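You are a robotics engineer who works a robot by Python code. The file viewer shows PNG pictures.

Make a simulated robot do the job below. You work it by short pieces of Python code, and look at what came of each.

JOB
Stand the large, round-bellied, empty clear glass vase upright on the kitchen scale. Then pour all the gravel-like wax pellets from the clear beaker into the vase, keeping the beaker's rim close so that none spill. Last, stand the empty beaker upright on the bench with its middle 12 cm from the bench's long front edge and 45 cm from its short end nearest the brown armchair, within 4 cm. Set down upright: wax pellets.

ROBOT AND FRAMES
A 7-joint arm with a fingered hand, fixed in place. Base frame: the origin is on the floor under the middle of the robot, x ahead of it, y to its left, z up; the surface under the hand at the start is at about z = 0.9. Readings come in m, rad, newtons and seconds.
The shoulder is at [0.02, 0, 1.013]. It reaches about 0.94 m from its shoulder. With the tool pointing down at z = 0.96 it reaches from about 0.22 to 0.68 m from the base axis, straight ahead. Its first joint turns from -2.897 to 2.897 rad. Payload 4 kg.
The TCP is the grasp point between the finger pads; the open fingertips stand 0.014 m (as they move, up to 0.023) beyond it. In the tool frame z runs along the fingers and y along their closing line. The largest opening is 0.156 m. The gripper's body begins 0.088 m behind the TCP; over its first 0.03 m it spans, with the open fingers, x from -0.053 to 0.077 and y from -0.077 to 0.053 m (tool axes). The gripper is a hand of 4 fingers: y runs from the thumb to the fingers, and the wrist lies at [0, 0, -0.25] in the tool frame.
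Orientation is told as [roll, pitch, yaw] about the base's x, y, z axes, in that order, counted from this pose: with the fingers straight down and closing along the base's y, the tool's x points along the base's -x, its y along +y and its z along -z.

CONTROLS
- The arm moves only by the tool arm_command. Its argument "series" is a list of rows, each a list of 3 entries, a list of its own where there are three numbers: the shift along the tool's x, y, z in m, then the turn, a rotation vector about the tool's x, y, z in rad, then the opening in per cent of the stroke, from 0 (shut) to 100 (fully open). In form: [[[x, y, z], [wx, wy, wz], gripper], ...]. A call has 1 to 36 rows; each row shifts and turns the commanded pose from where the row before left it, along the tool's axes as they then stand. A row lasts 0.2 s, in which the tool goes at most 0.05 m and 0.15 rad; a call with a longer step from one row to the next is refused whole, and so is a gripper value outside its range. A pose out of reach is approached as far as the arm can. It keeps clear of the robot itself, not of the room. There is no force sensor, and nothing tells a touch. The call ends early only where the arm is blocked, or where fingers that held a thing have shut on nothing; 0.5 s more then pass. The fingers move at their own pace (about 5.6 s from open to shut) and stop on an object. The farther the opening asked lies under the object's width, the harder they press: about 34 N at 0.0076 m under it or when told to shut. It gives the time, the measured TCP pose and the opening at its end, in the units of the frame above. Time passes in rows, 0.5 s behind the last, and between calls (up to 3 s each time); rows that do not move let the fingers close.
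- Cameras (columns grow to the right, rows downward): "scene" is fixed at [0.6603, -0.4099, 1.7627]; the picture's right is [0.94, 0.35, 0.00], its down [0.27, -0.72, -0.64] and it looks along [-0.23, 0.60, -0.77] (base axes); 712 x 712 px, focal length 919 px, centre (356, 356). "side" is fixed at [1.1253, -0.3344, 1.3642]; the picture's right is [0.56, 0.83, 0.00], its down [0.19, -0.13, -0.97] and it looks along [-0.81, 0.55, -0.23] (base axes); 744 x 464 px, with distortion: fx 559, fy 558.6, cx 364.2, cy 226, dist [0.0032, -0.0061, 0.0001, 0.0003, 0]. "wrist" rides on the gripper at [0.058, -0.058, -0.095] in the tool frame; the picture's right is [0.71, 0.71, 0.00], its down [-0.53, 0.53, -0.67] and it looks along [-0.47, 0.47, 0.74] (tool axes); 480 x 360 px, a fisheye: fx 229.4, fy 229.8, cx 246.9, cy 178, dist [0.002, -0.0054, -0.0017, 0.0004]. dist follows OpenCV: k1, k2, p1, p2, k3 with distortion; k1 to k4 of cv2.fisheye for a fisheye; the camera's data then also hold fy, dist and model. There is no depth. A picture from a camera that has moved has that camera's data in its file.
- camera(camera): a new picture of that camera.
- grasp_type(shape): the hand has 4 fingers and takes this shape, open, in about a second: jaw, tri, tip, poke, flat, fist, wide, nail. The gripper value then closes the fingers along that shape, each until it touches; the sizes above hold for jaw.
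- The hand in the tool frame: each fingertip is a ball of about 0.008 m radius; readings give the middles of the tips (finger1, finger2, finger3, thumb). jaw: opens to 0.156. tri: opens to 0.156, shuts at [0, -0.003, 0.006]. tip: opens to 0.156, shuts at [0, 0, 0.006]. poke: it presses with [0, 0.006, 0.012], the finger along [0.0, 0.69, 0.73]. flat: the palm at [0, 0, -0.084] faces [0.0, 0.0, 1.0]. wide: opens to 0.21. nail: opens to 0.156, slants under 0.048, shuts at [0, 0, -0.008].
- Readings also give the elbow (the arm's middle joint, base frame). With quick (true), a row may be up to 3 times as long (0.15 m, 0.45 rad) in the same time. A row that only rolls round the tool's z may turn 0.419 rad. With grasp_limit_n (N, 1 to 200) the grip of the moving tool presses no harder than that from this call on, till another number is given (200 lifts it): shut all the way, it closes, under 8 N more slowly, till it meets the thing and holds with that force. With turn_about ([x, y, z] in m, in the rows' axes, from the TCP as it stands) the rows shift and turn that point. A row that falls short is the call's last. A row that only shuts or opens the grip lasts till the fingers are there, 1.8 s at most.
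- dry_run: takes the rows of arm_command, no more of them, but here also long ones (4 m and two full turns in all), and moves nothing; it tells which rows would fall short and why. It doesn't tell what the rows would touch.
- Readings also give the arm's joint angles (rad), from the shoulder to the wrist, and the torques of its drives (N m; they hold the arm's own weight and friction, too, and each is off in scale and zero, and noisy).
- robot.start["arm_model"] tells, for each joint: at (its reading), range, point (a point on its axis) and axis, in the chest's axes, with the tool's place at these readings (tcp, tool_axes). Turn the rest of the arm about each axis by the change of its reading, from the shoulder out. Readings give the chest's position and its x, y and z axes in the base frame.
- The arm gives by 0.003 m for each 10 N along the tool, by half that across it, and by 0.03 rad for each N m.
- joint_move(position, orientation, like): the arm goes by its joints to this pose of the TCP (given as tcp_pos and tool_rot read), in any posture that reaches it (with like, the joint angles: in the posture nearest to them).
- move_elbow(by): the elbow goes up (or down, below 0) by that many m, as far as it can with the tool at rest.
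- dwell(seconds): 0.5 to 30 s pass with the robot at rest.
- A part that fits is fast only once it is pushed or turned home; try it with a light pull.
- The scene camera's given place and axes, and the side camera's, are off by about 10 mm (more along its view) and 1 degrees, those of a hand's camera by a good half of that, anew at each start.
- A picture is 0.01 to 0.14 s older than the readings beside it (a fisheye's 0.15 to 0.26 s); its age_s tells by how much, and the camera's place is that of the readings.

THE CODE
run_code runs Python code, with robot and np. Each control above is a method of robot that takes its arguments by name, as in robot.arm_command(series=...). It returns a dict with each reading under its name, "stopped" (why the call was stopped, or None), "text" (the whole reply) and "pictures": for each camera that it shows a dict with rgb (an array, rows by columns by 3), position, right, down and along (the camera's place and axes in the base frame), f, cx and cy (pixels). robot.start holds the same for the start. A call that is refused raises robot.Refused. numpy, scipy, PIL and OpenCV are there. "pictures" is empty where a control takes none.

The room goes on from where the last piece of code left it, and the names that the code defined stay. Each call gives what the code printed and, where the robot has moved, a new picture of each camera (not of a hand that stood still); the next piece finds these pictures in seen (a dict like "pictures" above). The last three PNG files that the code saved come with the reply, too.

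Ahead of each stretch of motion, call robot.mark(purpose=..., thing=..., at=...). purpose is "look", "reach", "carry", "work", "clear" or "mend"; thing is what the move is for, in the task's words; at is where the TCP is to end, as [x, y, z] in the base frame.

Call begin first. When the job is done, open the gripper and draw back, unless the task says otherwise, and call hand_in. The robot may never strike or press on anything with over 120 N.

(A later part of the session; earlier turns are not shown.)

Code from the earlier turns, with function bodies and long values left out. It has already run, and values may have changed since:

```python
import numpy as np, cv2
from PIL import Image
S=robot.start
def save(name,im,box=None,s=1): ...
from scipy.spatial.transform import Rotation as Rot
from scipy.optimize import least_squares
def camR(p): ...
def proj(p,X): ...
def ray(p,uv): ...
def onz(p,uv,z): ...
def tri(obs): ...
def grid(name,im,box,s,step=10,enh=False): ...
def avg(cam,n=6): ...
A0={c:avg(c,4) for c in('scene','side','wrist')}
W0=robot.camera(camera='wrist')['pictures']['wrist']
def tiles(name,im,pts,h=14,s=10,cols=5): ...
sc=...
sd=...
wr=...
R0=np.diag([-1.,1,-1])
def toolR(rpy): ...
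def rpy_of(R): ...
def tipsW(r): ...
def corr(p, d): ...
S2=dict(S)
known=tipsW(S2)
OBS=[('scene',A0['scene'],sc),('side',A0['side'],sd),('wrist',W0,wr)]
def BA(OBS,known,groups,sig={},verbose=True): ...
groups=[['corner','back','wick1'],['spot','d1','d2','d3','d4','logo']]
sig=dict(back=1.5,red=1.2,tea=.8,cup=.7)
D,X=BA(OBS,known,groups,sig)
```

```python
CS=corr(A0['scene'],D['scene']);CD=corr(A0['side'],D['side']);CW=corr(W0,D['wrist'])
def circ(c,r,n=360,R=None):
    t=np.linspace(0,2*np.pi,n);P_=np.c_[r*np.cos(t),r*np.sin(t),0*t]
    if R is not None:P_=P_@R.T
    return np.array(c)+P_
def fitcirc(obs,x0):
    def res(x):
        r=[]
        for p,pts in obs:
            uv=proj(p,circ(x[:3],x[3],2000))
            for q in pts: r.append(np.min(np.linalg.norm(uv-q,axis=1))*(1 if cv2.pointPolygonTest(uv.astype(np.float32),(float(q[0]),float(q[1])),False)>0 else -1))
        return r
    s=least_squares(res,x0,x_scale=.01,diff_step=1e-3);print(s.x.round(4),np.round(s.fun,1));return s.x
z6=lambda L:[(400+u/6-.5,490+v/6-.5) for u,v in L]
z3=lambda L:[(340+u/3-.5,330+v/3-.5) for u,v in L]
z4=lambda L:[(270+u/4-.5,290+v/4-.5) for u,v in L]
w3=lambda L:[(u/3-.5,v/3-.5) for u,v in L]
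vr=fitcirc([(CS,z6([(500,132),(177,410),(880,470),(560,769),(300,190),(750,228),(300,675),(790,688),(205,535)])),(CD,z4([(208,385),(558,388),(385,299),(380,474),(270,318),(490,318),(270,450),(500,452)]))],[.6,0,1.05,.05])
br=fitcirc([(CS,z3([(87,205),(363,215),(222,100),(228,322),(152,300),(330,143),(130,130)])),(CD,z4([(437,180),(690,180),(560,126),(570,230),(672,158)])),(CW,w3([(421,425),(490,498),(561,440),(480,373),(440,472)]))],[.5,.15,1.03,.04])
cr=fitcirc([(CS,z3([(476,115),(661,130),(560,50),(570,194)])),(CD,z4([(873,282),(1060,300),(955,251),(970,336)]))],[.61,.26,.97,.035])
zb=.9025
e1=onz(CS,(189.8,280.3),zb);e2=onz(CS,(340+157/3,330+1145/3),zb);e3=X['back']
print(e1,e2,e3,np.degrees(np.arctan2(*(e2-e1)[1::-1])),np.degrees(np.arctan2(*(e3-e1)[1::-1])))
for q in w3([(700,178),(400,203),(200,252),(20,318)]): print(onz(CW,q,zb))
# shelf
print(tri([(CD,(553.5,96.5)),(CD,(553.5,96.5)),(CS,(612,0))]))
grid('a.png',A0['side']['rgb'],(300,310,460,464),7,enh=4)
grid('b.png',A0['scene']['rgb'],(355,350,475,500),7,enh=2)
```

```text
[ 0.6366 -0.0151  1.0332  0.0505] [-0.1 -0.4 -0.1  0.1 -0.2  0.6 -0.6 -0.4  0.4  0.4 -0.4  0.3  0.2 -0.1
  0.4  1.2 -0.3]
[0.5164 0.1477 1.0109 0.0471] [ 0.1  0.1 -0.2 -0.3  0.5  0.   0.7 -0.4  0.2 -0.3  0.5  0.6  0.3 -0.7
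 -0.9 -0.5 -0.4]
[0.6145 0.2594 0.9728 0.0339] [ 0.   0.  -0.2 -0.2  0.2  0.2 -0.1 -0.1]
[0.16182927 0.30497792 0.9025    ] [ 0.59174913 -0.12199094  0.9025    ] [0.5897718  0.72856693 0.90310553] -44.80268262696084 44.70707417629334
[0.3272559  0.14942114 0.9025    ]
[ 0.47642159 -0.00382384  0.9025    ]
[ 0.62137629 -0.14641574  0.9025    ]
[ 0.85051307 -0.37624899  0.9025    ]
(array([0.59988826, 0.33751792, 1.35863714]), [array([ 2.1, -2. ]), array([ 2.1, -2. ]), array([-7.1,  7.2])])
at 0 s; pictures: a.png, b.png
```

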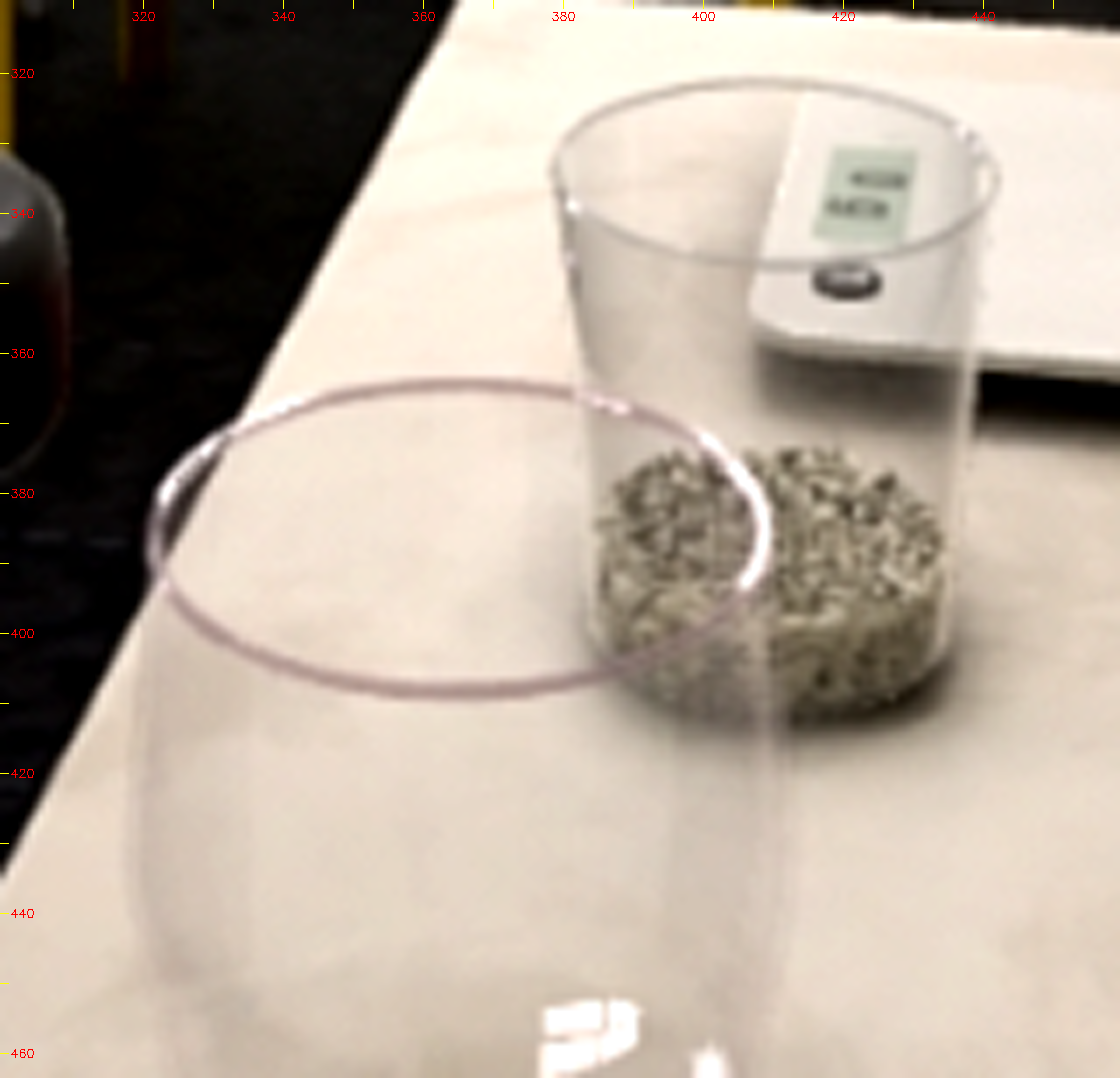

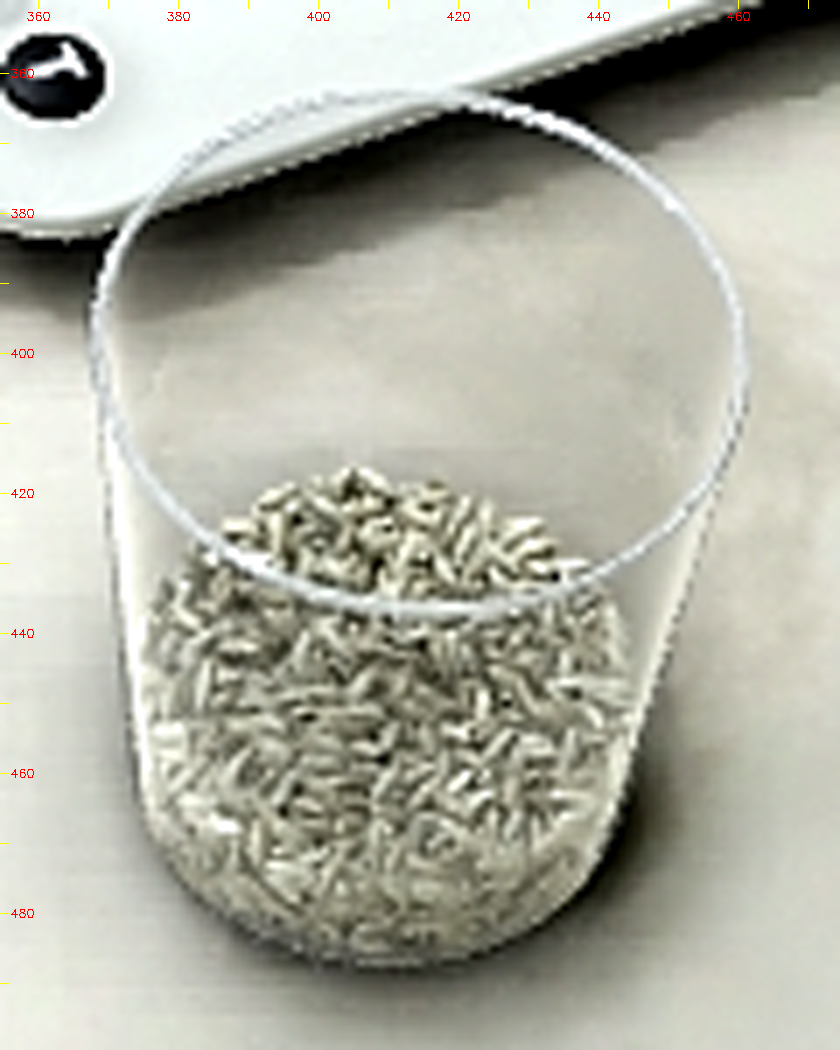

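```python
a=np.radians(-45.0)
eS=np.array([np.cos(a),np.sin(a),0]); eD=np.array([-np.sin(a),np.cos(a),0]); O=np.array([.1625,.3055,0])
toB=lambda P:np.array([(P-O)@eS,(P-O)@eD,P[2]])
frB=lambda s,d,z:O+s*eS+d*eD+np.array([0,0,z])
print('vase',toB(vr[:3]),'beaker',toB(br[:3]),'cup',toB(cr[:3]),'tea',toB(X['tea']),'red',toB(X['red']),'T',toB(X['T']),'d',toB(X['d2']),toB(X['d3']),toB(X['logo']))
print('target',frB(.45,.12,zb))
for q in[(604,578),(897,484),(1030,660),(712,770)]: print('scale',toB(onz(CS,(q[0]/2,q[1]/2),.921)),onz(CS,(q[0]/2,q[1]/2),.921))
def axdist(p,uv,c):
    d=ray(p,uv);o=p['position'];t=((c[:2]-o[:2])@d[:2])/(d[:2]@d[:2]);Q=o+t*d
    return round(float(np.linalg.norm(Q[:2]-c[:2])),4),round(float(Q[2]),4)
z7=lambda L:[(300+u/7-.5,310+v/7-.5) for u,v in L]
print('vase',[axdist(CD,q,vr) for q in z7([(145,540),(135,680),(125,800),(127,900),(150,1000),(185,1070),(772,530),(790,720),(797,850)])])
print('beaker',[axdist(CD,q,br) for q in z7([(550,170),(570,330),(580,480),(585,620),(1000,180),(985,290),(970,450),(952,640)])])
def overlay(name,p,curves,box,s):
    c=p['rgb'][box[1]:box[3],box[0]:box[2]].astype(np.float32);lo,hi=np.percentile(c,5),np.percentile(c,96);c=np.clip((c-lo)/(hi-lo)*255,0,255).astype(np.uint8)
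    c=cv2.resize(c,None,fx=s,fy=s,interpolation=cv2.INTER_CUBIC).copy()
    for C in curves:
        for u,v in (proj(p,C)-box[:2]+.5)*s: cv2.circle(c,(int(u),int(v)),1,(0,0,255),-1)
    Image.fromarray(c).save(name)
vprof=[(1.033,.052),(1.0,.056),(.975,.0585),(.955,.058),(.935,.053),(.915,.043),(.903,.03)]
overlay('a.png',CS,[circ([*vr[:2],z],r,50) for z,r in vprof]+[circ([*br[:2],z],r,40) for z,r in[(1.011,.048),(.905,.038)]],(340,340,580,690),4)
# shelf front edge: line along the bench
for p,uv in[(CS,(612,0)),(CS,(712,84)),(CD,(553.5,106)),(CD,(743,133)),(CD,(553.5,96.5)),(CD,(743,101))]:
    d=ray(p,uv);print(toB(p['position']).round(3),np.array([d@eS,d@eD,d[2]]).round(4),'slope',d[2]/(d@eD))
print(tri([(CS,(-3,333)),(CD,(267,313))]))
```

```text
vase [0.56198423 0.10851751 1.03317284] beaker [0.36187925 0.13866793 1.0108957 ] cup [0.35224126 0.28699298 0.97277825] tea [0.47163194 0.30699516 0.91976436] red [0.08236667 0.46498621 0.96317161] T [0.22779102 0.1420298  0.92198621] d [0.14392698 0.15352682 0.92151959] [0.20256543 0.15319455 0.92158441] [0.17243885 0.31644172 0.92122027]
target [0.56555087 0.07215476 0.9025    ]
scale [0.08999432 0.12090123 0.921     ] [0.31162567 0.32735449 0.921     ]
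scale [0.08809325 0.33117336 0.921     ] [0.45896626 0.4773836  0.921     ]
scale [0.25872034 0.33267968 0.921     ] [0.58068296 0.35779715 0.921     ]
scale [0.25799544 0.12043052 0.921     ] [0.43008757 0.20822691 0.921     ]
vase [(0.0515, 1.0332), (0.0537, 1.0079), (0.0559, 0.9859), (0.0561, 0.9672), (0.0527, 0.9477), (0.0471, 0.9335), (0.0518, 1.0343), (0.0552, 0.9999), (0.0567, 0.9759)]
beaker [(0.0485, 1.0105), (0.0442, 0.9731), (0.042, 0.9375), (0.0409, 0.9036), (0.0473, 1.0112), (0.0447, 0.9857), (0.0424, 0.948), (0.0396, 0.9022)]
[ 0.853 -0.154  1.762] [-0.6674  0.5787 -0.4686] slope -0.8097714798949772
[ 0.853 -0.154  1.762] [-0.5669  0.6401 -0.5185] slope -0.8099927129026986
[1.139 0.224 1.359] [-0.9922  0.1235 -0.0189] slope -0.15337946357721652
[1.139 0.224 1.359] [-0.9219  0.3832 -0.057 ] slope -0.1486547754414119
[1.139 0.224 1.359] [-0.9925  0.1225 -0.0036] slope -0.02911928550434139
[1.139 0.224 1.359] [-0.9255  0.3786 -0.0111] slope -0.02940561450211855
(array([-0.0593791 ,  0.16833501,  0.84909719]), [array([-1.1,  1.6]), array([ 0.9, -0.5])])
at 0 s; pictures: a.png
```

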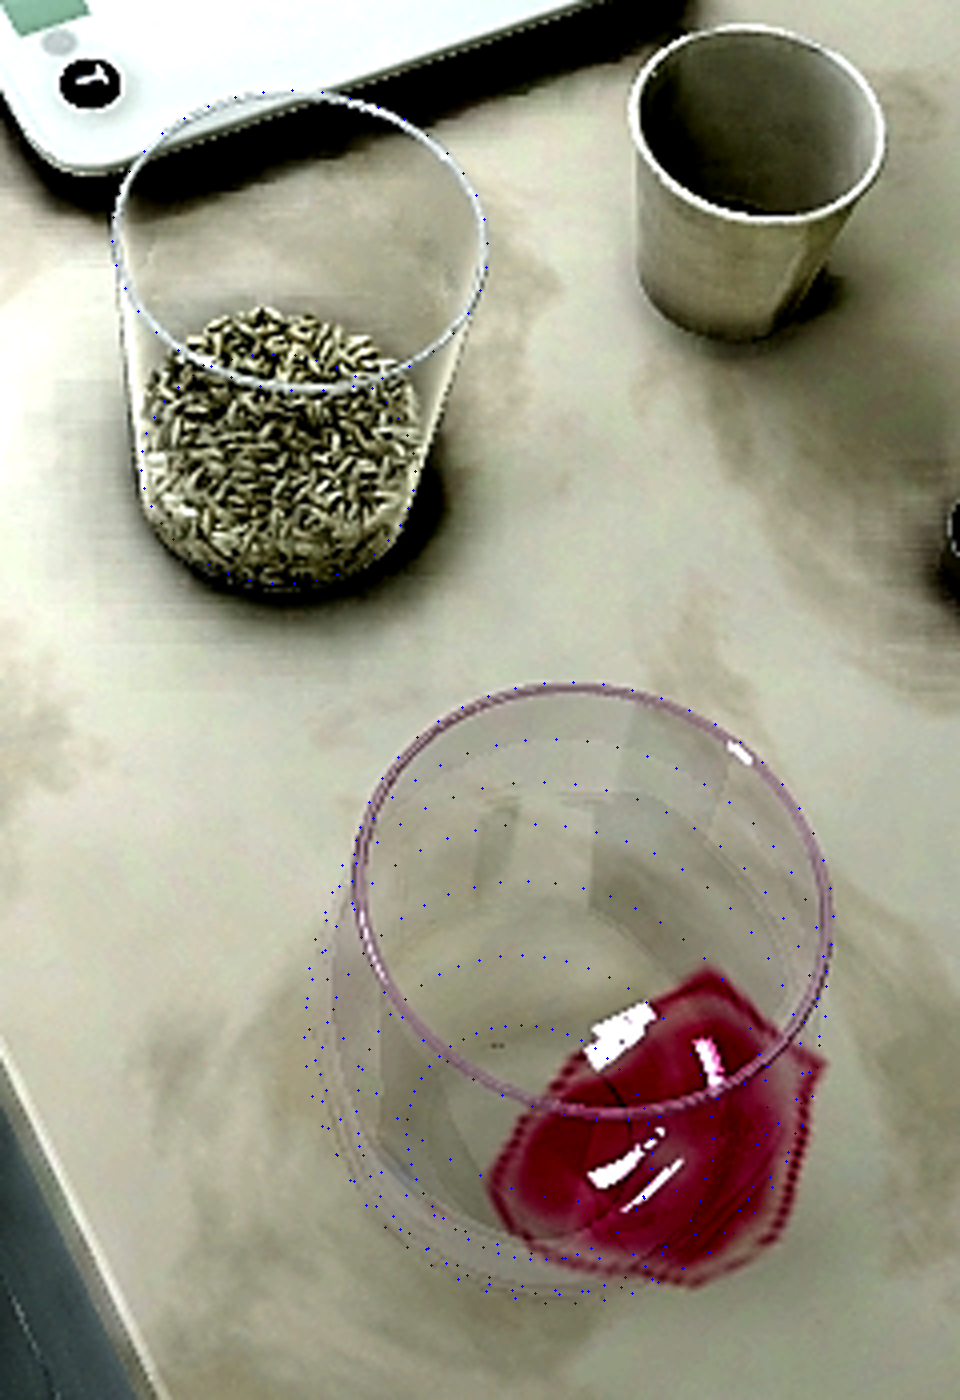

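```python
AM=S['arm_model'];CH=np.array([0,0,1.0135])
qat=np.array(AM['at']);QR=np.array(AM['range']);PT=np.array(AM['point']);AX=np.array(AM['axis']);AX/=np.linalg.norm(AX,axis=1)[:,None]
def FK(q):
    R=np.eye(3);t=np.zeros(3);pts=[];axs=[]
    for i in range(7):
        pts.append(R@PT[i]+t+CH);axs.append(R@AX[i])
        Ri=Rot.from_rotvec(AX[i]*(q[i]-qat[i])).as_matrix()
        t=R@(PT[i]-Ri@PT[i])+t;R=R@Ri
    return R@np.array(AM['tcp'])+t+CH,R@np.array(AM['tool_axes']).T,np.array(pts),np.array(axs)
print(FK(np.zeros(7)))
grid('a.png',A0['side']['rgb'],(265,0,395,170),7,enh=2)
grid('b.png',(255*(A0['scene']['rgb']/255.)**.6).astype(np.uint8),(20,0,310,230),5)
r=robot.dry_run(series=[[[-.33,-.16,.2],[0,0,-.7],100],[[0,0,.07],[0,0,0],100]]);print(r)
```

```text
(array([2.00879520e-02, 1.97859567e-05, 1.95395307e+00]), array([[ 3.28623813e-05, -1.00000180e+00,  7.87910752e-05],
       [ 1.00000648e+00,  2.60274974e-05,  6.63210306e-05],
       [-6.63235003e-05,  7.87888386e-05,  1.00000828e+00]]), array([[ 2.00000000e-02,  0.00000000e+00,  8.48800000e-01],
       [ 2.00000000e-02,  0.00000000e+00,  1.01350000e+00],
       [ 2.00165791e-02,  1.77191021e-05,  1.11124830e+00],
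       [ 5.72625881e-02,  2.17804308e-05,  1.33919729e+00],
       [ 2.00397825e-02, -3.60095392e-05,  1.45572784e+00],
       [ 2.00849956e-02, -8.81611902e-05,  1.70355096e+00],
       [ 2.01309767e-02, -4.16199135e-05,  1.77355164e+00]]), array([[ 0.00000000e+00,  0.00000000e+00, -1.00000000e+00],
       [ 4.67876188e-05,  9.99999999e-01,  0.00000000e+00],
       [ 1.64457214e-05,  2.07921527e-06,  1.00000000e+00],
       [-1.82361100e-05,  1.00000000e+00,  1.66609608e-05],
       [ 3.63570961e-05, -3.18603031e-05,  9.99999999e-01],
       [-7.13747004e-05,  9.99999997e-01, -1.15564679e-05],
       [ 7.87904224e-05,  6.63204812e-05,  9.99999995e-01]]))
{'stopped': None, 'text': 'every row is in reach\nfingertips at the last pose, as now bent (base frame): [[0.563, -0.062, 0.993], [0.574, 0.059, 0.993], [0.695, 0.049, 0.993], [0.684, -0.073, 0.993]]', 'every row is in reach': '', 'fingertips at the last pose, as now bent (base frame)': [[0.563, -0.062, 0.993], [0.574, 0.059, 0.993], [0.695, 0.049, 0.993], [0.684, -0.073, 0.993]], 'pictures': {}}
at 0 s; pictures: scene, wrist, side, a.png, b.png
```

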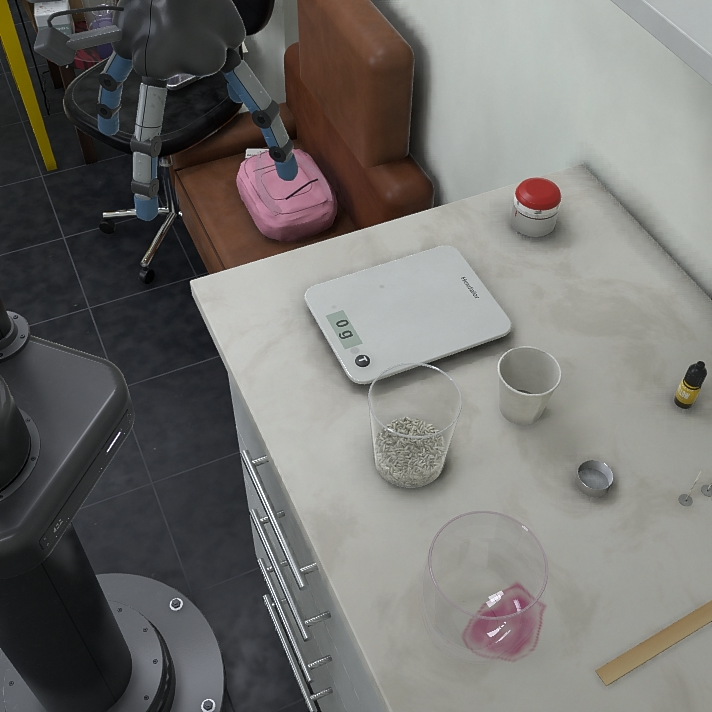

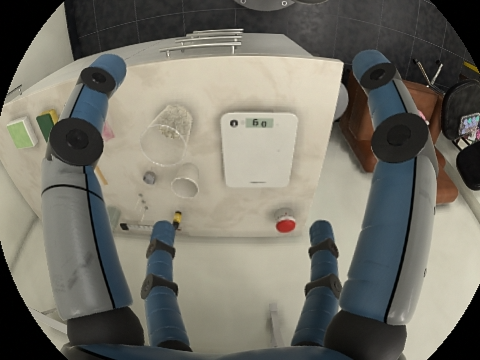

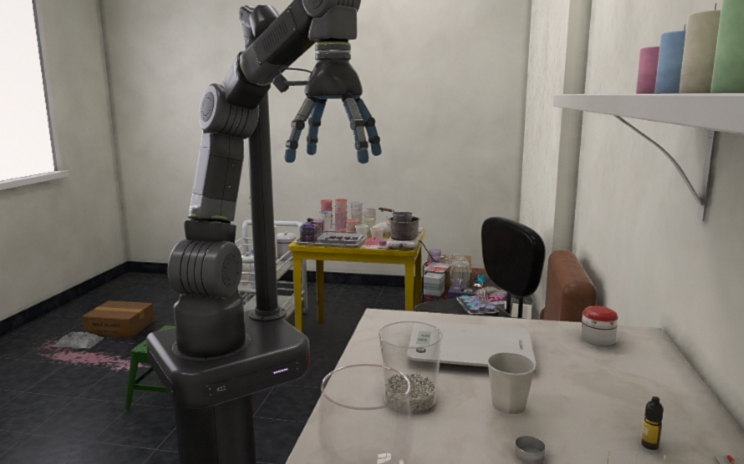

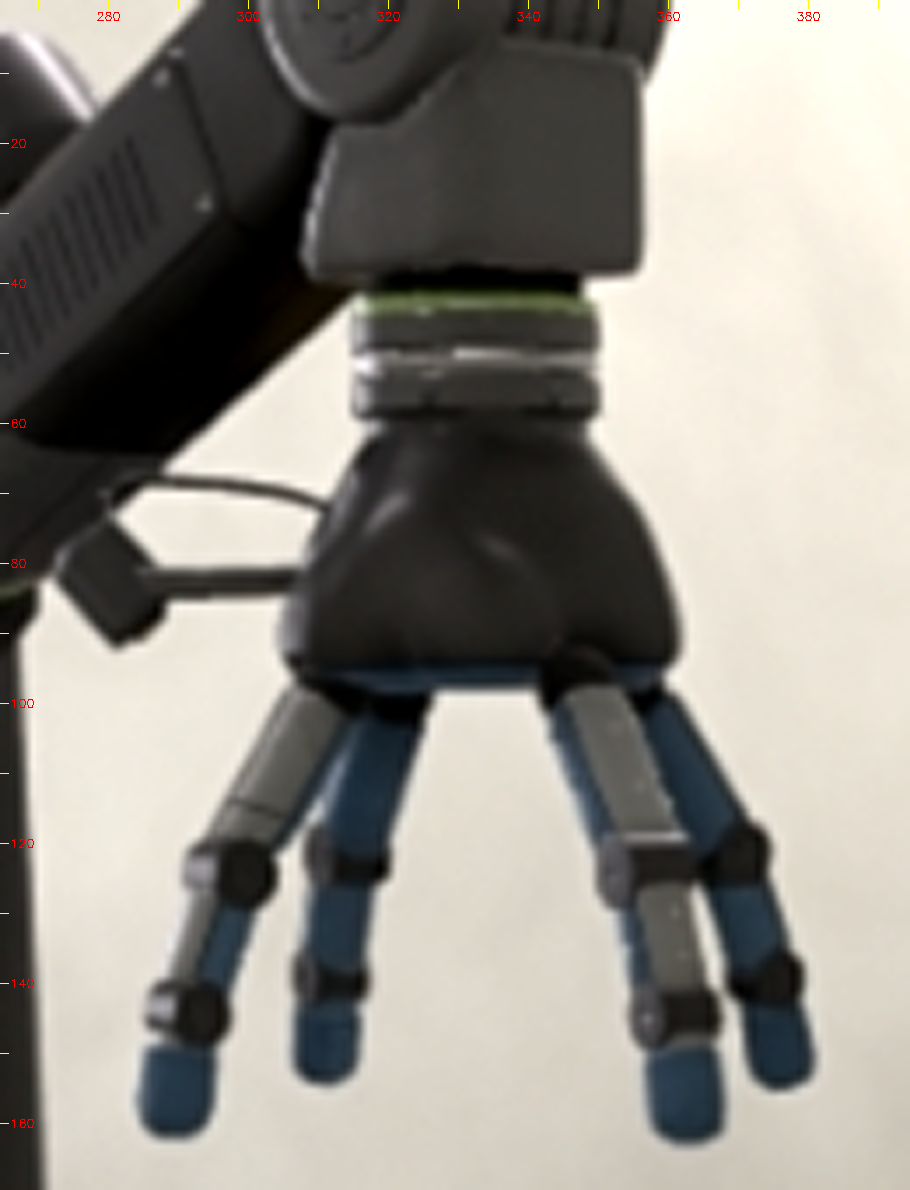

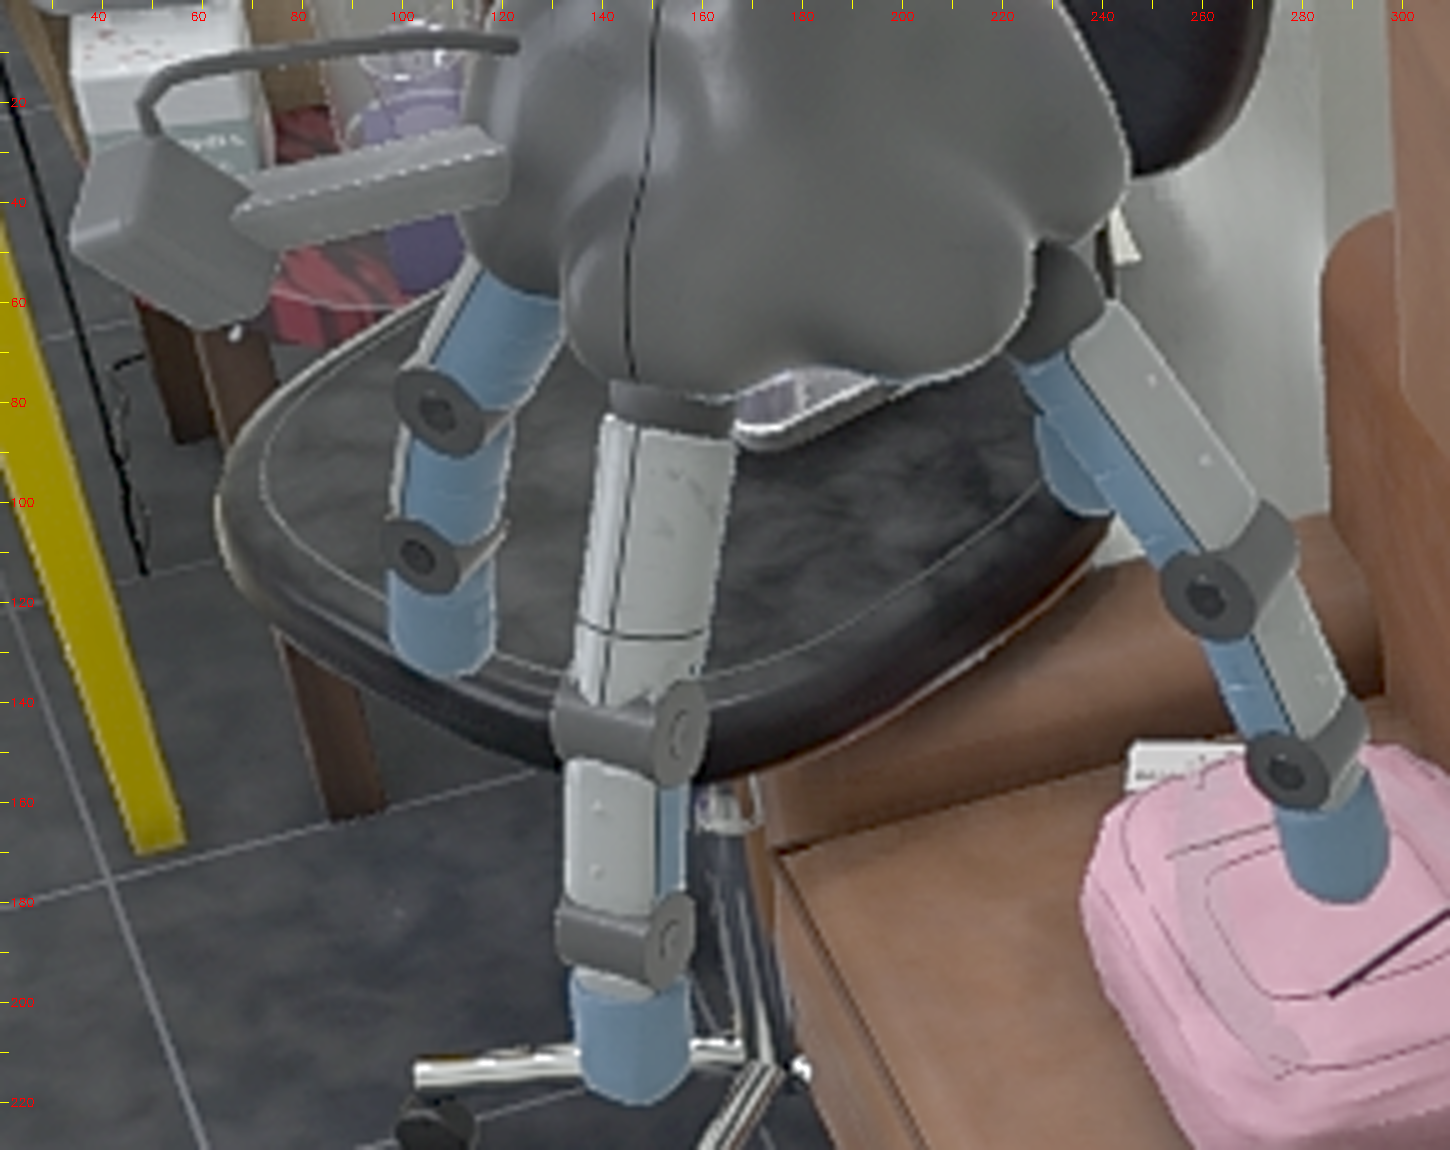

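```python
from scipy.spatial.transform import Slerp
from scipy.interpolate import CubicSpline, PchipInterpolator
rad=np.radians
def Rz(d): return Rot.from_euler('z',d,degrees=True).as_matrix()
def slant(psi,al,roll=0): # tool leans so that it points towards azimuth psi
    return Rz(psi)@Rot.from_euler('y',-al,degrees=True).as_matrix()@Rz(roll)@R0
def IK(p,R,q0,w=.02):
    def res(q):
        P_,R_,pts,_=FK(q)
        m=np.minimum(q-QR[:,0],QR[:,1]-q)
        return np.r_[(P_-p)*100,Rot.from_matrix(R_@R.T).as_rotvec()*30,w*(q-q0)*5,.5*np.maximum(0,.25-m)]
    s=least_squares(res,np.clip(q0,QR[:,0]+1e-4,QR[:,1]-1e-4),bounds=(QR[:,0],QR[:,1]))
    return s.x,np.linalg.norm(s.fun[:3])/100,np.linalg.norm(s.fun[3:6])/30
def rows_of(poses,p0,Rc):
    rows=[]
    for p,R,g in poses:
        rows.append([[float(v) for v in Rc.T@(p-p0)],[float(v) for v in Rot.from_matrix(Rc.T@R).as_rotvec()],float(g)]);p0,Rc=p,R
    return rows
def finger(rho):
    # guessed bend for a tip radius
    best=None
    for t in np.linspace(-.5,1,301):
        an=rad(np.array([34,20,12])+t*np.array([-40,-47,-52]))
        P_=np.array([[.04,-.088]]);P_=np.r_[P_,P_+np.cumsum(np.c_[np.sin(an),np.cos(an)]*np.array([[.053],[.034],[.018]]),0)]
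        e=abs(P_[-1,0]-rho)
        if best is None or e<best[0]:best=(e,P_)
    return best[1]
print(finger(.086),finger(.06),finger(.008))
def handpts(rhos):
    L=[]
    for (dx,dy),rho in zip([(1,0),(0,1),(-1,0),(0,-1)],rhos):
        F=finger(rho)
        for i in range(3):
            for t in np.linspace(0,1,8):
                r_,z=F[i]*(1-t)+F[i+1]*t;L.append([dx*r_,dy*r_,z,[.011,.010,.009][i]])
    for z,r_ in[(-.094,.042),(-.11,.04),(-.13,.026),(-.16,.022),(-.19,.04),(-.22,.045),(-.25,.05)]:
        for t in np.linspace(0,6.28,24):L.append([r_*np.cos(t),r_*np.sin(t),z,.011])
    L.append([.064,-.064,-.104,.02])
    return np.array(L)
VS=frB(.173,.232,.921);print(VS)
HV=.131;HB=.1085;RB=.048
al=35;phi=35;DEL=.033;zc=.004
# beaker frame: origin at the rim's middle, x towards the lip
def grasp_in_beaker(al,phi,DEL,zc):
    Rg=slant(90-phi,al);return np.array([0,0,-DEL])-zc*Rg[:,2],Rg
pg,Rg=grasp_in_beaker(al,phi,DEL,zc)
def pourpose(F,th,fw,up,pg,Rg,V=None):
    V=VS+[0,0,HV] if V is None else V
    Rb=Rz(F)@Rot.from_euler('y',th,degrees=True).as_matrix()
    lip=V+Rz(F)@np.array([fw,0,up]);ob=lip-Rb@np.array([RB,0,0])
    return ob+Rb@pg,Rb@Rg,ob,Rb
vp=np.array([(0,.0515),(-.025,.054),(-.047,.056),(-.066,.0565),(-.085,.053),(-.1,.047),(-.131,.028)])
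def vased(P_,V):
    r_=np.linalg.norm(P_[:,:2]-V[:2],axis=1);z=P_[:,2]-V[2]
    zz=np.linspace(0,-.131,132);rr=np.interp(-zz,-vp[:,0],vp[:,1])-.001
    return np.min(np.hypot(r_[:,None]-rr,z[:,None]-zz),1)-.001
BP=np.vstack([circ([0,0,-h],RB-.009*h/HB,48) for h in np.linspace(0,HB,40)])
HP=handpts([.067,.053,.066,.053])
for ph in(25,35,45):
  pg_,Rg_=grasp_in_beaker(al,ph,DEL,zc)
  for th in(60,80,90,100,110,120,130,140):
    out=[]
    for fw in(-.025,-.015,-.005):
        for up in np.arange(.06,-.02,-.001):
            p,R,ob,Rb=pourpose(-60,th,fw,up,pg_,Rg_)
            dh=(vased(p+HP[:,:3]@R.T,VS+[0,0,HV])-HP[:,3]);db=vased(ob+BP@Rb.T,VS+[0,0,HV]).min()
            if min(dh.min(),db)<.005:break
        out.append((round(up,3),'b' if db<dh.min() else int(dh.argmin())))
    print(ph,th,out)
```

```text
[[ 0.04       -0.088     ]
 [ 0.07009572 -0.04437377]
 [ 0.08211664 -0.01256972]
 [ 0.08609838  0.00498436]] [[ 0.04       -0.088     ]
 [ 0.05882067 -0.03845424]
 [ 0.06148236 -0.00455858]
 [ 0.05986349  0.01336847]] [[ 0.04       -0.088     ]
 [ 0.03464402 -0.03527132]
 [ 0.01933272 -0.00491405]
 [ 0.00782523  0.00892712]]
[0.44887825 0.3472193  0.921     ]
25 60 [(np.float64(0.032), 94), (np.float64(0.037), 95), (np.float64(0.036), 95)]
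25 80 [(np.float64(0.019), 87), (np.float64(0.022), 94), (np.float64(0.024), 95)]
25 90 [(np.float64(0.014), 87), (np.float64(0.017), 87), (np.float64(0.017), 95)]
25 100 [(np.float64(0.01), 85), (np.float64(0.012), 87), (np.float64(0.01), 95)]
25 110 [(np.float64(0.01), 79), (np.float64(0.009), 79), (np.float64(0.009), 79)]
25 120 [(np.float64(0.012), 110), (np.float64(0.01), 78), (np.float64(0.01), 78)]
25 130 [(np.float64(0.027), 110), (np.float64(0.014), 76), (np.float64(0.013), 77)]
25 140 [(np.float64(0.041), 110), (np.float64(0.03), 110), (np.float64(0.022), 54)]
35 60 [(np.float64(0.021), 92), (np.float64(0.033), 95), (np.float64(0.034), 95)]
35 80 [(np.float64(0.009), 87), (np.float64(0.016), 93), (np.float64(0.02), 95)]
35 90 [(np.float64(0.005), 86), (np.float64(0.01), 87), (np.float64(0.013), 95)]
35 100 [(np.float64(0.003), 85), (np.float64(0.006), 87), (np.float64(0.006), 95)]
35 110 [(np.float64(0.001), 79), (np.float64(0.002), 87), (np.float64(0.002), 79)]
35 120 [(np.float64(0.003), 79), (np.float64(0.003), 53), (np.float64(0.007), 55)]
35 130 [(np.float64(0.015), 110), (np.float64(0.014), 53), (np.float64(0.015), 55)]
35 140 [(np.float64(0.033), 110), (np.float64(0.026), 52), (np.float64(0.025), 54)]
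45 60 [(np.float64(0.018), 'b'), (np.float64(0.023), 'b'), (np.float64(0.029), 95)]
45 80 [(np.float64(0.008), 71), (np.float64(0.009), 'b'), (np.float64(0.014), 95)]
45 90 [(np.float64(0.008), 71), (np.float64(0.007), 71), (np.float64(0.007), 95)]
45 100 [(np.float64(0.008), 71), (np.float64(0.007), 71), (np.float64(0.005), 71)]
45 110 [(np.float64(0.008), 71), (np.float64(0.006), 71), (np.float64(0.005), 71)]
45 120 [(np.float64(0.008), 71), (np.float64(0.006), 71), (np.float64(0.009), 55)]
45 130 [(np.float64(0.014), 51), (np.float64(0.015), 53), (np.float64(0.018), 55)]
45 140 [(np.float64(0.026), 50), (np.float64(0.026), 52), (np.float64(0.026), 54)]
at 0 s; pictures: none, as the robot has not moved
```

```python
A=np.array
V0=A([vr[0],vr[1],.997]);V1=A([VS[0],VS[1],.997+.0185])
B0=A([br[0],br[1],br[2]])
def plan(F,psi):
    Rb0=Rz(psi-(90-phi));pB=B0+Rb0@pg;RBg=Rb0@Rg
    L=[(V0+[-.005,0,.075],slant(0,10),100),(V0,R0,100),(V0+[-.005,0,.035],R0,100),(A([.56,.07,1.13]),Rz(8)@R0,100),(A([.5,.2,1.14]),Rz(16)@R0,100),(V1+[0,0,.05],Rz(25)@R0,100),(V1,Rz(25)@R0,100),(V1+[0,0,.08],Rz(25)@R0,100),
     (pB+[-.02,0,.1],RBg,100),(pB,RBg,100),(pB+[0,0,.08],RBg,100),(A([.33,.27,1.09]),slant(F+55,35),100)]
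    L.append((*pourpose(F,0,-.07,.04,pg,Rg)[:2],100))
    for th in(20,40,60,80,100,120,140):L.append((*pourpose(F,th,-.02,.02,pg,Rg)[:2],100))
    return L
for F in(-50,-70):
    L=plan(F,15);q=A(S['joint angles'])
    for p,R,g in L:
        q,e,er=IK(p,R,q);pts=FK(q)[2]
        print(p.round(3),q.round(2),round(e,4),round(er,3),'elb',pts[3].round(2),'wr',pts[5].round(2),toB(pts[5]).round(2))
    print(robot.dry_run(series=rows_of(L,A(S['tcp_pos']),toolR(S['tool_rot'])))['text'])
```

```text
[ 0.632 -0.015  1.072] [ 2.59 -0.9   1.75  0.97 -2.15 -1.65  1.15] 0.0 0.0 elb [0.26 0.11 1.21] wr [ 0.59 -0.02  1.32] [0.53 0.07 1.32]
[ 0.637 -0.015  0.997] [ 2.69 -1.08  1.76  0.85 -2.06 -1.76  1.17] 0.0 0.0 elb [0.3  0.09 1.16] wr [ 0.64 -0.02  1.25] [0.56 0.11 1.25]
[ 0.632 -0.015  1.032] [ 2.74 -1.02  1.8   0.76 -2.11 -1.81  1.21] 0.0 0.0 elb [0.29 0.08 1.18] wr [ 0.63 -0.02  1.28] [0.56 0.1  1.28]
[0.56 0.07 1.13] [ 2.5  -0.71  2.    0.88 -2.48 -1.85  1.26] 0.0 0.0 elb [0.22 0.11 1.25] wr [0.56 0.07 1.38] [0.45 0.11 1.38]
[0.5  0.2  1.14] [ 2.17 -0.59  2.07  0.99 -2.62 -1.8   1.4 ] 0.0 0.0 elb [0.16 0.14 1.27] wr [0.5  0.2  1.39] [0.31 0.16 1.39]
[0.449 0.347 1.066] [ 1.91 -0.66  2.14  1.09 -2.59 -1.64  1.52] 0.0 0.0 elb [0.12 0.19 1.26] wr [0.45 0.35 1.32] [0.17 0.23 1.32]
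[0.449 0.347 1.016] [ 1.87 -0.67  2.15  1.23 -2.59 -1.51  1.49] 0.0 0.0 elb [0.11 0.2  1.26] wr [0.45 0.35 1.27] [0.17 0.23 1.27]
[0.449 0.347 1.096] [ 1.95 -0.67  2.14  0.98 -2.59 -1.73  1.54] 0.0 0.0 elb [0.13 0.19 1.26] wr [0.45 0.35 1.35] [0.17 0.23 1.35]
[0.494 0.147 1.081] [ 1.31 -0.71  1.14  1.96 -2.13 -1.03  0.88] 0.0 0.0 elb [0.   0.2  1.27] wr [0.36 0.11 1.29] [ 0.27 -0.    1.29]
[0.514 0.147 0.981] [ 1.45 -0.7   1.41  2.1  -1.95 -0.81  0.72] 0.0 0.0 elb [0.03 0.21 1.27] wr [0.38 0.11 1.19] [0.29 0.01 1.19]
[0.514 0.147 1.061] [ 1.41 -0.72  1.24  1.95 -2.07 -1.    0.84] 0.0 0.0 elb [0.02 0.21 1.27] wr [0.38 0.11 1.27] [0.29 0.01 1.27]
[0.33 0.27 1.09] [ 0.87 -1.22  0.9   2.07 -2.16 -1.32  1.43] 0.0 0.0 elb [-0.15  0.25  1.15] wr [0.19 0.26 1.3 ] [ 0.05 -0.02  1.3 ]
[0.371 0.437 1.062] [ 1.1  -1.23  1.21  1.59 -2.08 -1.31  1.8 ] 0.0 0.0 elb [-0.08  0.29  1.14] wr [0.23 0.42 1.27] [-0.04  0.13  1.27]
[0.398 0.405 1.061] [ 1.2  -1.01  1.28  1.69 -1.92 -1.33  1.67] 0.0 0.0 elb [-0.05  0.27  1.19] wr [0.3  0.33 1.28] [0.08 0.12 1.28]
[0.398 0.405 1.081] [ 1.3  -0.83  1.36  1.69 -1.8  -1.43  1.68] 0.0 0.0 elb [-0.01  0.24  1.24] wr [0.35 0.28 1.29] [0.15 0.11 1.29]
[0.402 0.4   1.1  ] [ 1.46 -0.68  1.5   1.71 -1.66 -1.54  1.68] 0.0 0.0 elb [0.03 0.21 1.27] wr [0.4  0.22 1.27] [0.23 0.11 1.27]
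[0.41  0.39  1.115] [ 1.68 -0.62  1.69  1.73 -1.47 -1.68  1.7 ] 0.0 0.0 elb [0.08 0.19 1.28] wr [0.44 0.17 1.23] [0.29 0.1  1.23]
[0.421 0.377 1.126] [ 1.97 -0.55  2.02  1.77 -1.33 -1.78  1.72] 0.0 0.0 elb [0.12 0.16 1.28] wr [0.47 0.14 1.17] [0.34 0.1  1.17]
[0.434 0.362 1.13 ] [ 2.26 -0.56  2.36  1.81 -1.17 -1.89  1.76] 0.0 0.0 elb [0.16 0.13 1.28] wr [0.48 0.12 1.1 ] [0.36 0.1  1.1 ]
[0.447 0.347 1.126] [ 2.41 -0.62  2.57  1.86 -0.95 -2.01  1.84] 0.0041 0.024 elb [0.19 0.13 1.26] wr [0.48 0.12 1.03] [0.35 0.09 1.03]
would fall short: row 12, 13, 14, 20 (row 12: the arm would meet the robot's body; short by 0.2 m and 0.157 rad; another posture of the arm reaches the last pose)
fingertips at the last pose, as now bent (base frame): [[0.4, 0.317, 1.193], [0.517, 0.344, 1.174], [0.49, 0.39, 1.065], [0.372, 0.363, 1.084]]
[ 0.632 -0.015  1.072] [ 2.59 -0.9   1.75  0.97 -2.15 -1.65  1.15] 0.0 0.0 elb [0.26 0.11 1.21] wr [ 0.59 -0.02  1.32] [0.53 0.07 1.32]
[ 0.637 -0.015  0.997] [ 2.69 -1.08  1.76  0.85 -2.06 -1.76  1.17] 0.0 0.0 elb [0.3  0.09 1.16] wr [ 0.64 -0.02  1.25] [0.56 0.11 1.25]
[ 0.632 -0.015  1.032] [ 2.74 -1.02  1.8   0.76 -2.11 -1.81  1.21] 0.0 0.0 elb [0.29 0.08 1.18] wr [ 0.63 -0.02  1.28] [0.56 0.1  1.28]
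[0.56 0.07 1.13] [ 2.5  -0.71  2.    0.88 -2.48 -1.85  1.26] 0.0 0.0 elb [0.22 0.11 1.25] wr [0.56 0.07 1.38] [0.45 0.11 1.38]
[0.5  0.2  1.14] [ 2.17 -0.59  2.07  0.99 -2.62 -1.8   1.4 ] 0.0 0.0 elb [0.16 0.14 1.27] wr [0.5  0.2  1.39] [0.31 0.16 1.39]
[0.449 0.347 1.066] [ 1.91 -0.66  2.14  1.09 -2.59 -1.64  1.52] 0.0 0.0 elb [0.12 0.19 1.26] wr [0.45 0.35 1.32] [0.17 0.23 1.32]
[0.449 0.347 1.016] [ 1.87 -0.67  2.15  1.23 -2.59 -1.51  1.49] 0.0 0.0 elb [0.11 0.2  1.26] wr [0.45 0.35 1.27] [0.17 0.23 1.27]
[0.449 0.347 1.096] [ 1.95 -0.67  2.14  0.98 -2.59 -1.73  1.54] 0.0 0.0 elb [0.13 0.19 1.26] wr [0.45 0.35 1.35] [0.17 0.23 1.35]
[0.494 0.147 1.081] [ 1.31 -0.71  1.14  1.96 -2.13 -1.03  0.88] 0.0 0.0 elb [0.   0.2  1.27] wr [0.36 0.11 1.29] [ 0.27 -0.    1.29]
[0.514 0.147 0.981] [ 1.45 -0.7   1.41  2.1  -1.95 -0.81  0.72] 0.0 0.0 elb [0.03 0.21 1.27] wr [0.38 0.11 1.19] [0.29 0.01 1.19]
[0.514 0.147 1.061] [ 1.41 -0.72  1.24  1.95 -2.07 -1.    0.84] 0.0 0.0 elb [0.02 0.21 1.27] wr [0.38 0.11 1.27] [0.29 0.01 1.27]
[0.33 0.27 1.09] [ 0.92 -1.23  0.97  1.95 -2.33 -1.37  1.87] 0.0 0.0 elb [-0.14  0.26  1.14] wr [0.19 0.31 1.3 ] [0.02 0.02 1.3 ]
[0.406 0.459 1.062] [ 1.34 -1.23  1.31  1.21 -2.22 -1.46  2.27] 0.0 0.0 elb [-0.01  0.3   1.13] wr [0.27 0.5  1.27] [-0.06  0.21  1.27]
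[0.421 0.418 1.061] [ 1.28 -1.08  1.31  1.53 -2.03 -1.33  2.13] 0.0 0.0 elb [-0.03  0.28  1.18] wr [0.31 0.39 1.28] [0.05 0.16 1.28]
[0.421 0.419 1.081] [ 1.27 -0.91  1.34  1.65 -1.84 -1.3   2.07] 0.0 0.0 elb [-0.02  0.25  1.22] wr [0.33 0.31 1.29] [0.12 0.13 1.29]
[0.423 0.413 1.1  ] [ 1.29 -0.75  1.38  1.78 -1.63 -1.29  1.98] 0.0 0.0 elb [-0.01  0.22  1.26] wr [0.36 0.24 1.27] [0.18 0.1  1.27]
[0.427 0.401 1.115] [ 1.36 -0.6   1.48  1.91 -1.41 -1.34  1.86] 0.0 0.0 elb [0.02 0.19 1.28] wr [0.38 0.18 1.23] [0.24 0.07 1.23]
[0.433 0.385 1.126] [ 1.54 -0.52  1.66  2.02 -1.15 -1.48  1.76] 0.0 0.0 elb [0.05 0.17 1.29] wr [0.4  0.14 1.17] [0.28 0.05 1.17]
[0.44  0.366 1.13 ] [ 1.78 -0.56  1.91  2.09 -0.86 -1.72  1.74] 0.0 0.0 elb [0.09 0.17 1.28] wr [0.4  0.12 1.1 ] [0.3  0.04 1.1 ]
[0.447 0.348 1.126] [ 2.11 -0.55  2.34  2.12 -0.66 -1.88  1.71] 0.0 0.0 elb [0.14 0.15 1.28] wr [0.4  0.12 1.02] [0.3  0.04 1.02]
would fall short: row 12, 13, 14, 15 (row 12: the arm would meet the robot's body; short by 0.211 m and 0.489 rad; another posture of the arm reaches the last pose)
fingertips at the last pose, as now bent (base frame): [[0.392, 0.335, 1.193], [0.512, 0.32, 1.174], [0.501, 0.373, 1.065], [0.382, 0.388, 1.084]]
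at 0 s; pictures: scene, wrist, side
```

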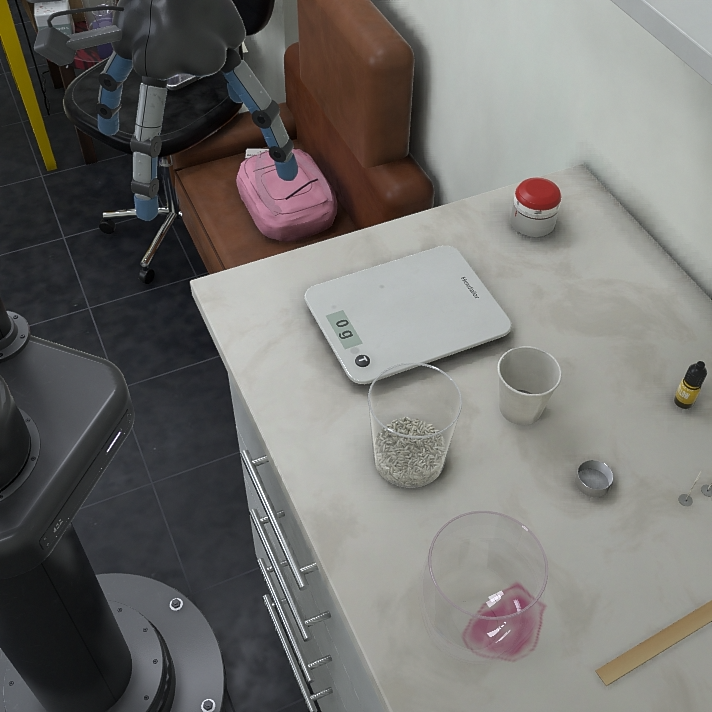

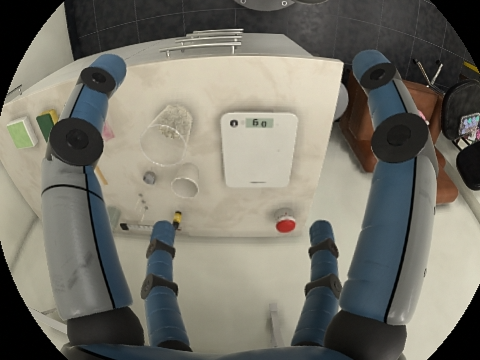

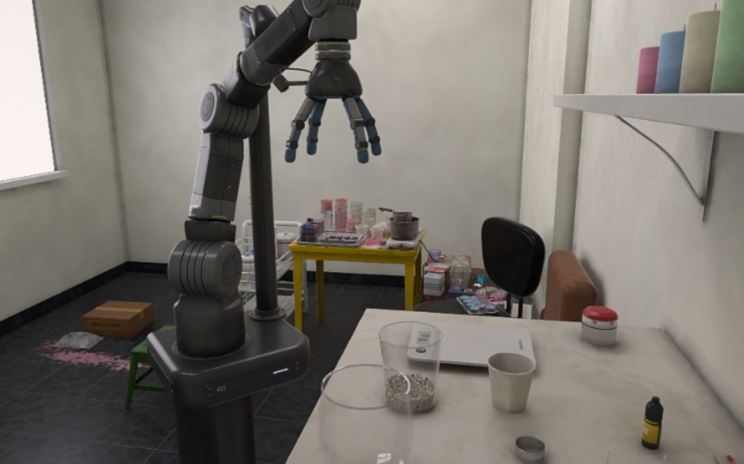

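```python
def Rbk(F,th): return Rz(F)@Rot.from_euler('y',th,degrees=True).as_matrix()
def plan(F0,F1,psi,yv=0):
    Rb0=Rz(psi-(90-phi));pB=B0+Rb0@pg;RBg=Rb0@Rg
    L=[(V0+[-.005,0,.075],slant(0,10),100),(V0,R0,100),(V0+[-.005,0,.035],R0,100),(A([.56,.07,1.13]),Rz(8)@R0,100),(A([.5,.2,1.14]),Rz(16)@R0,100),(V1+[0,0,.05],Rz(25)@R0,100),(V1,Rz(25)@R0,100),(V1+[0,0,.08],Rz(25)@R0,100),
     (pB+[-.02,0,.1],RBg,100),(pB,RBg,100),(pB+[0,0,.08],RBg,100),(A([.46,.25,1.16]),Rbk(F0,15)@Rg,100),(A([.41,.36,1.16]),Rbk(F0,40)@Rg,100)]
    for th in(60,80,100,120,130,140):L.append((*pourpose(np.interp(th,[60,100],[F0,F1]),th,-.02,.02,pg,Rg)[:2],100))
    return L
for F0,F1,psi in((-45,-60,20),(-60,-60,15),(-70,-70,10)):
    L=plan(F0,F1,psi)
    print(F0,F1,robot.dry_run(series=rows_of(L,A(S['tcp_pos']),toolR(S['tool_rot'])))['text'])
```

```text
-45 -60 every row is in reach
fingertips at the last pose, as now bent (base frame): [[0.396, 0.326, 1.192], [0.516, 0.332, 1.174], [0.496, 0.383, 1.065], [0.376, 0.377, 1.083]]
-60 -60 every row is in reach
fingertips at the last pose, as now bent (base frame): [[0.396, 0.326, 1.192], [0.516, 0.332, 1.174], [0.496, 0.383, 1.065], [0.376, 0.376, 1.084]]
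-70 -70 would fall short: row 12, 13 (row 12: the arm would meet the robot's body; short by 0.095 m and 0.332 rad; another posture of the arm reaches the last pose)
fingertips at the last pose, as now bent (base frame): [[0.393, 0.335, 1.192], [0.512, 0.321, 1.174], [0.502, 0.374, 1.065], [0.382, 0.388, 1.084]]
at 0 s; pictures: scene, wrist, side
```

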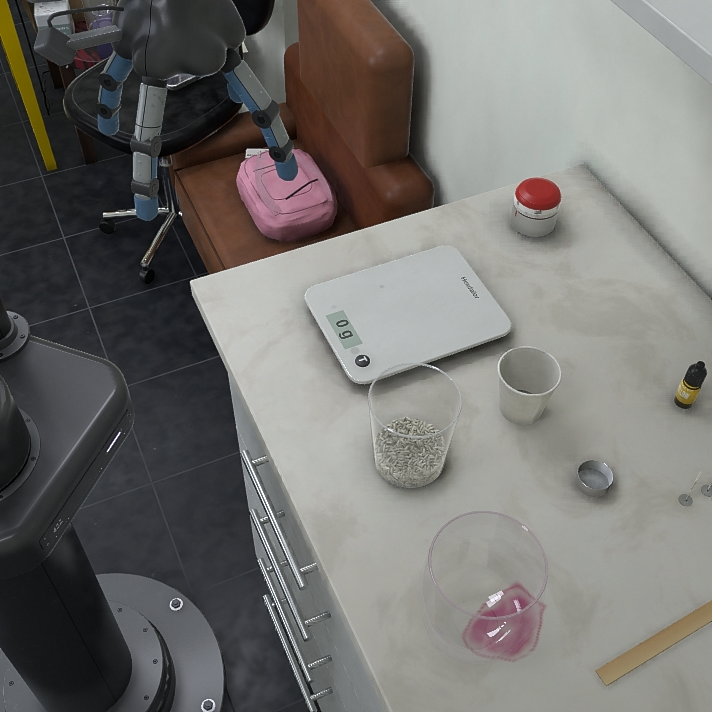

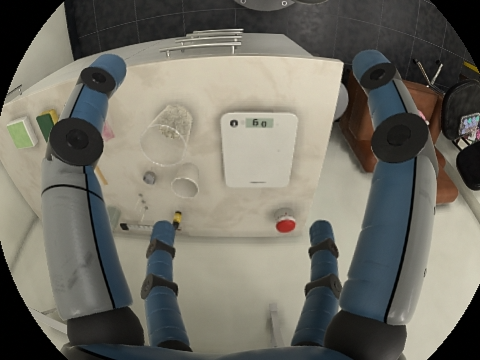

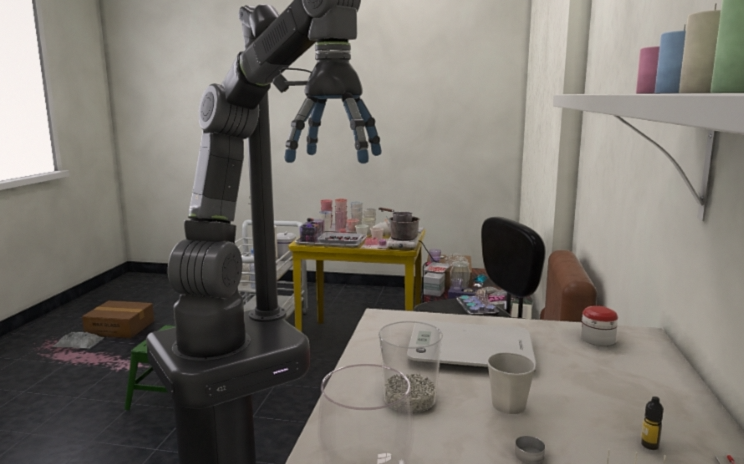

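```python
ST=dict(p=A(S['tcp_pos']),R=toolR(S['tool_rot']),g=100.,r=S)
def path(W,v=.035,w=.1,n=None,ease=True):
    W=[(ST['p'],ST['R'],ST['g'])]+list(W)
    Ps=A([x[0] for x in W]);Rs=Rot.from_matrix([x[1] for x in W]);G=[x[2] for x in W]
    dl=np.maximum(np.linalg.norm(np.diff(Ps,axis=0),axis=1)/v,(Rs[1:]*Rs[:-1].inv()).magnitude()/w)+1e-6
    T=np.r_[0,np.cumsum(dl)]
    from scipy.spatial.transform import RotationSpline
    sp=PchipInterpolator(T,Ps);sr=RotationSpline(T,Rs) if len(W)>2 else Slerp(T,Rs)
    if n is None:n=int(np.ceil(T[-1]))+(3 if ease else 0)
    k=np.arange(n);s=np.minimum(1,np.minimum(k+1,n-k)/4.) if ease else np.ones(n)
    t=np.minimum(np.cumsum(s)/s.sum()*T[-1],T[-1])
    return [(sp(x),sr(x).as_matrix(),np.interp(x,T,G)) for x in t]
def show(r):
    for k in('stopped','time','tcp_pos','tool_rot','gripper_width','fingertips','joint angles','joint torques','elbow'):print(k,r.get(k))
def run(poses,dry=True,**kw):
    rows=rows_of(poses,ST['p'],ST['R'])
    if dry:
        t=robot.dry_run(series=rows)['text']
        if not t.startswith('every'):print('NOT RUN',t);return None
    r=robot.arm_command(series=rows,**kw)
    ST.update(p=poses[-1][0],R=poses[-1][1],g=poses[-1][2],r=r)
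    show(r);print(len(rows),'rows; err',(A(r['tcp_pos'])-ST['p']).round(4),Rot.from_matrix(toolR(r['tool_rot'])@ST['R'].T).as_rotvec().round(4))
    if r['stopped']:print(r['text'])
    return r
robot.mark(purpose='reach',thing='clear glass vase',at=[float(x) for x in V0])
r=run(path([(A([.55,.02,1.14]),slant(0,8),100),(V0+[-.004,0,.068],slant(0,7),100)],v=.04))
```

```text
stopped None
time 3.4
tcp_pos [0.6311, -0.0144, 1.0648]
tool_rot [0.002, -0.123, -0.001]
gripper_width 0.1558
fingertips [[0.0857, -0.001, 0.0062], [-0.0002, 0.0856, 0.006], [-0.0859, -0.0002, 0.0058], [0.0005, -0.0867, 0.0061]]
joint angles [2.655, -0.869, 1.904, 0.904, -2.267, -1.662, 1.204]
joint torques [-0.43, 17.21, -6.39, -5.89, 0.08, 0.16, -0.01]
elbow [0.2641, 0.092, 1.2141]
14 rows; err [-0.0015  0.0007 -0.0002] [ 0.002  -0.0008 -0.0008]
at 3 s; pictures: scene, wrist, side
```

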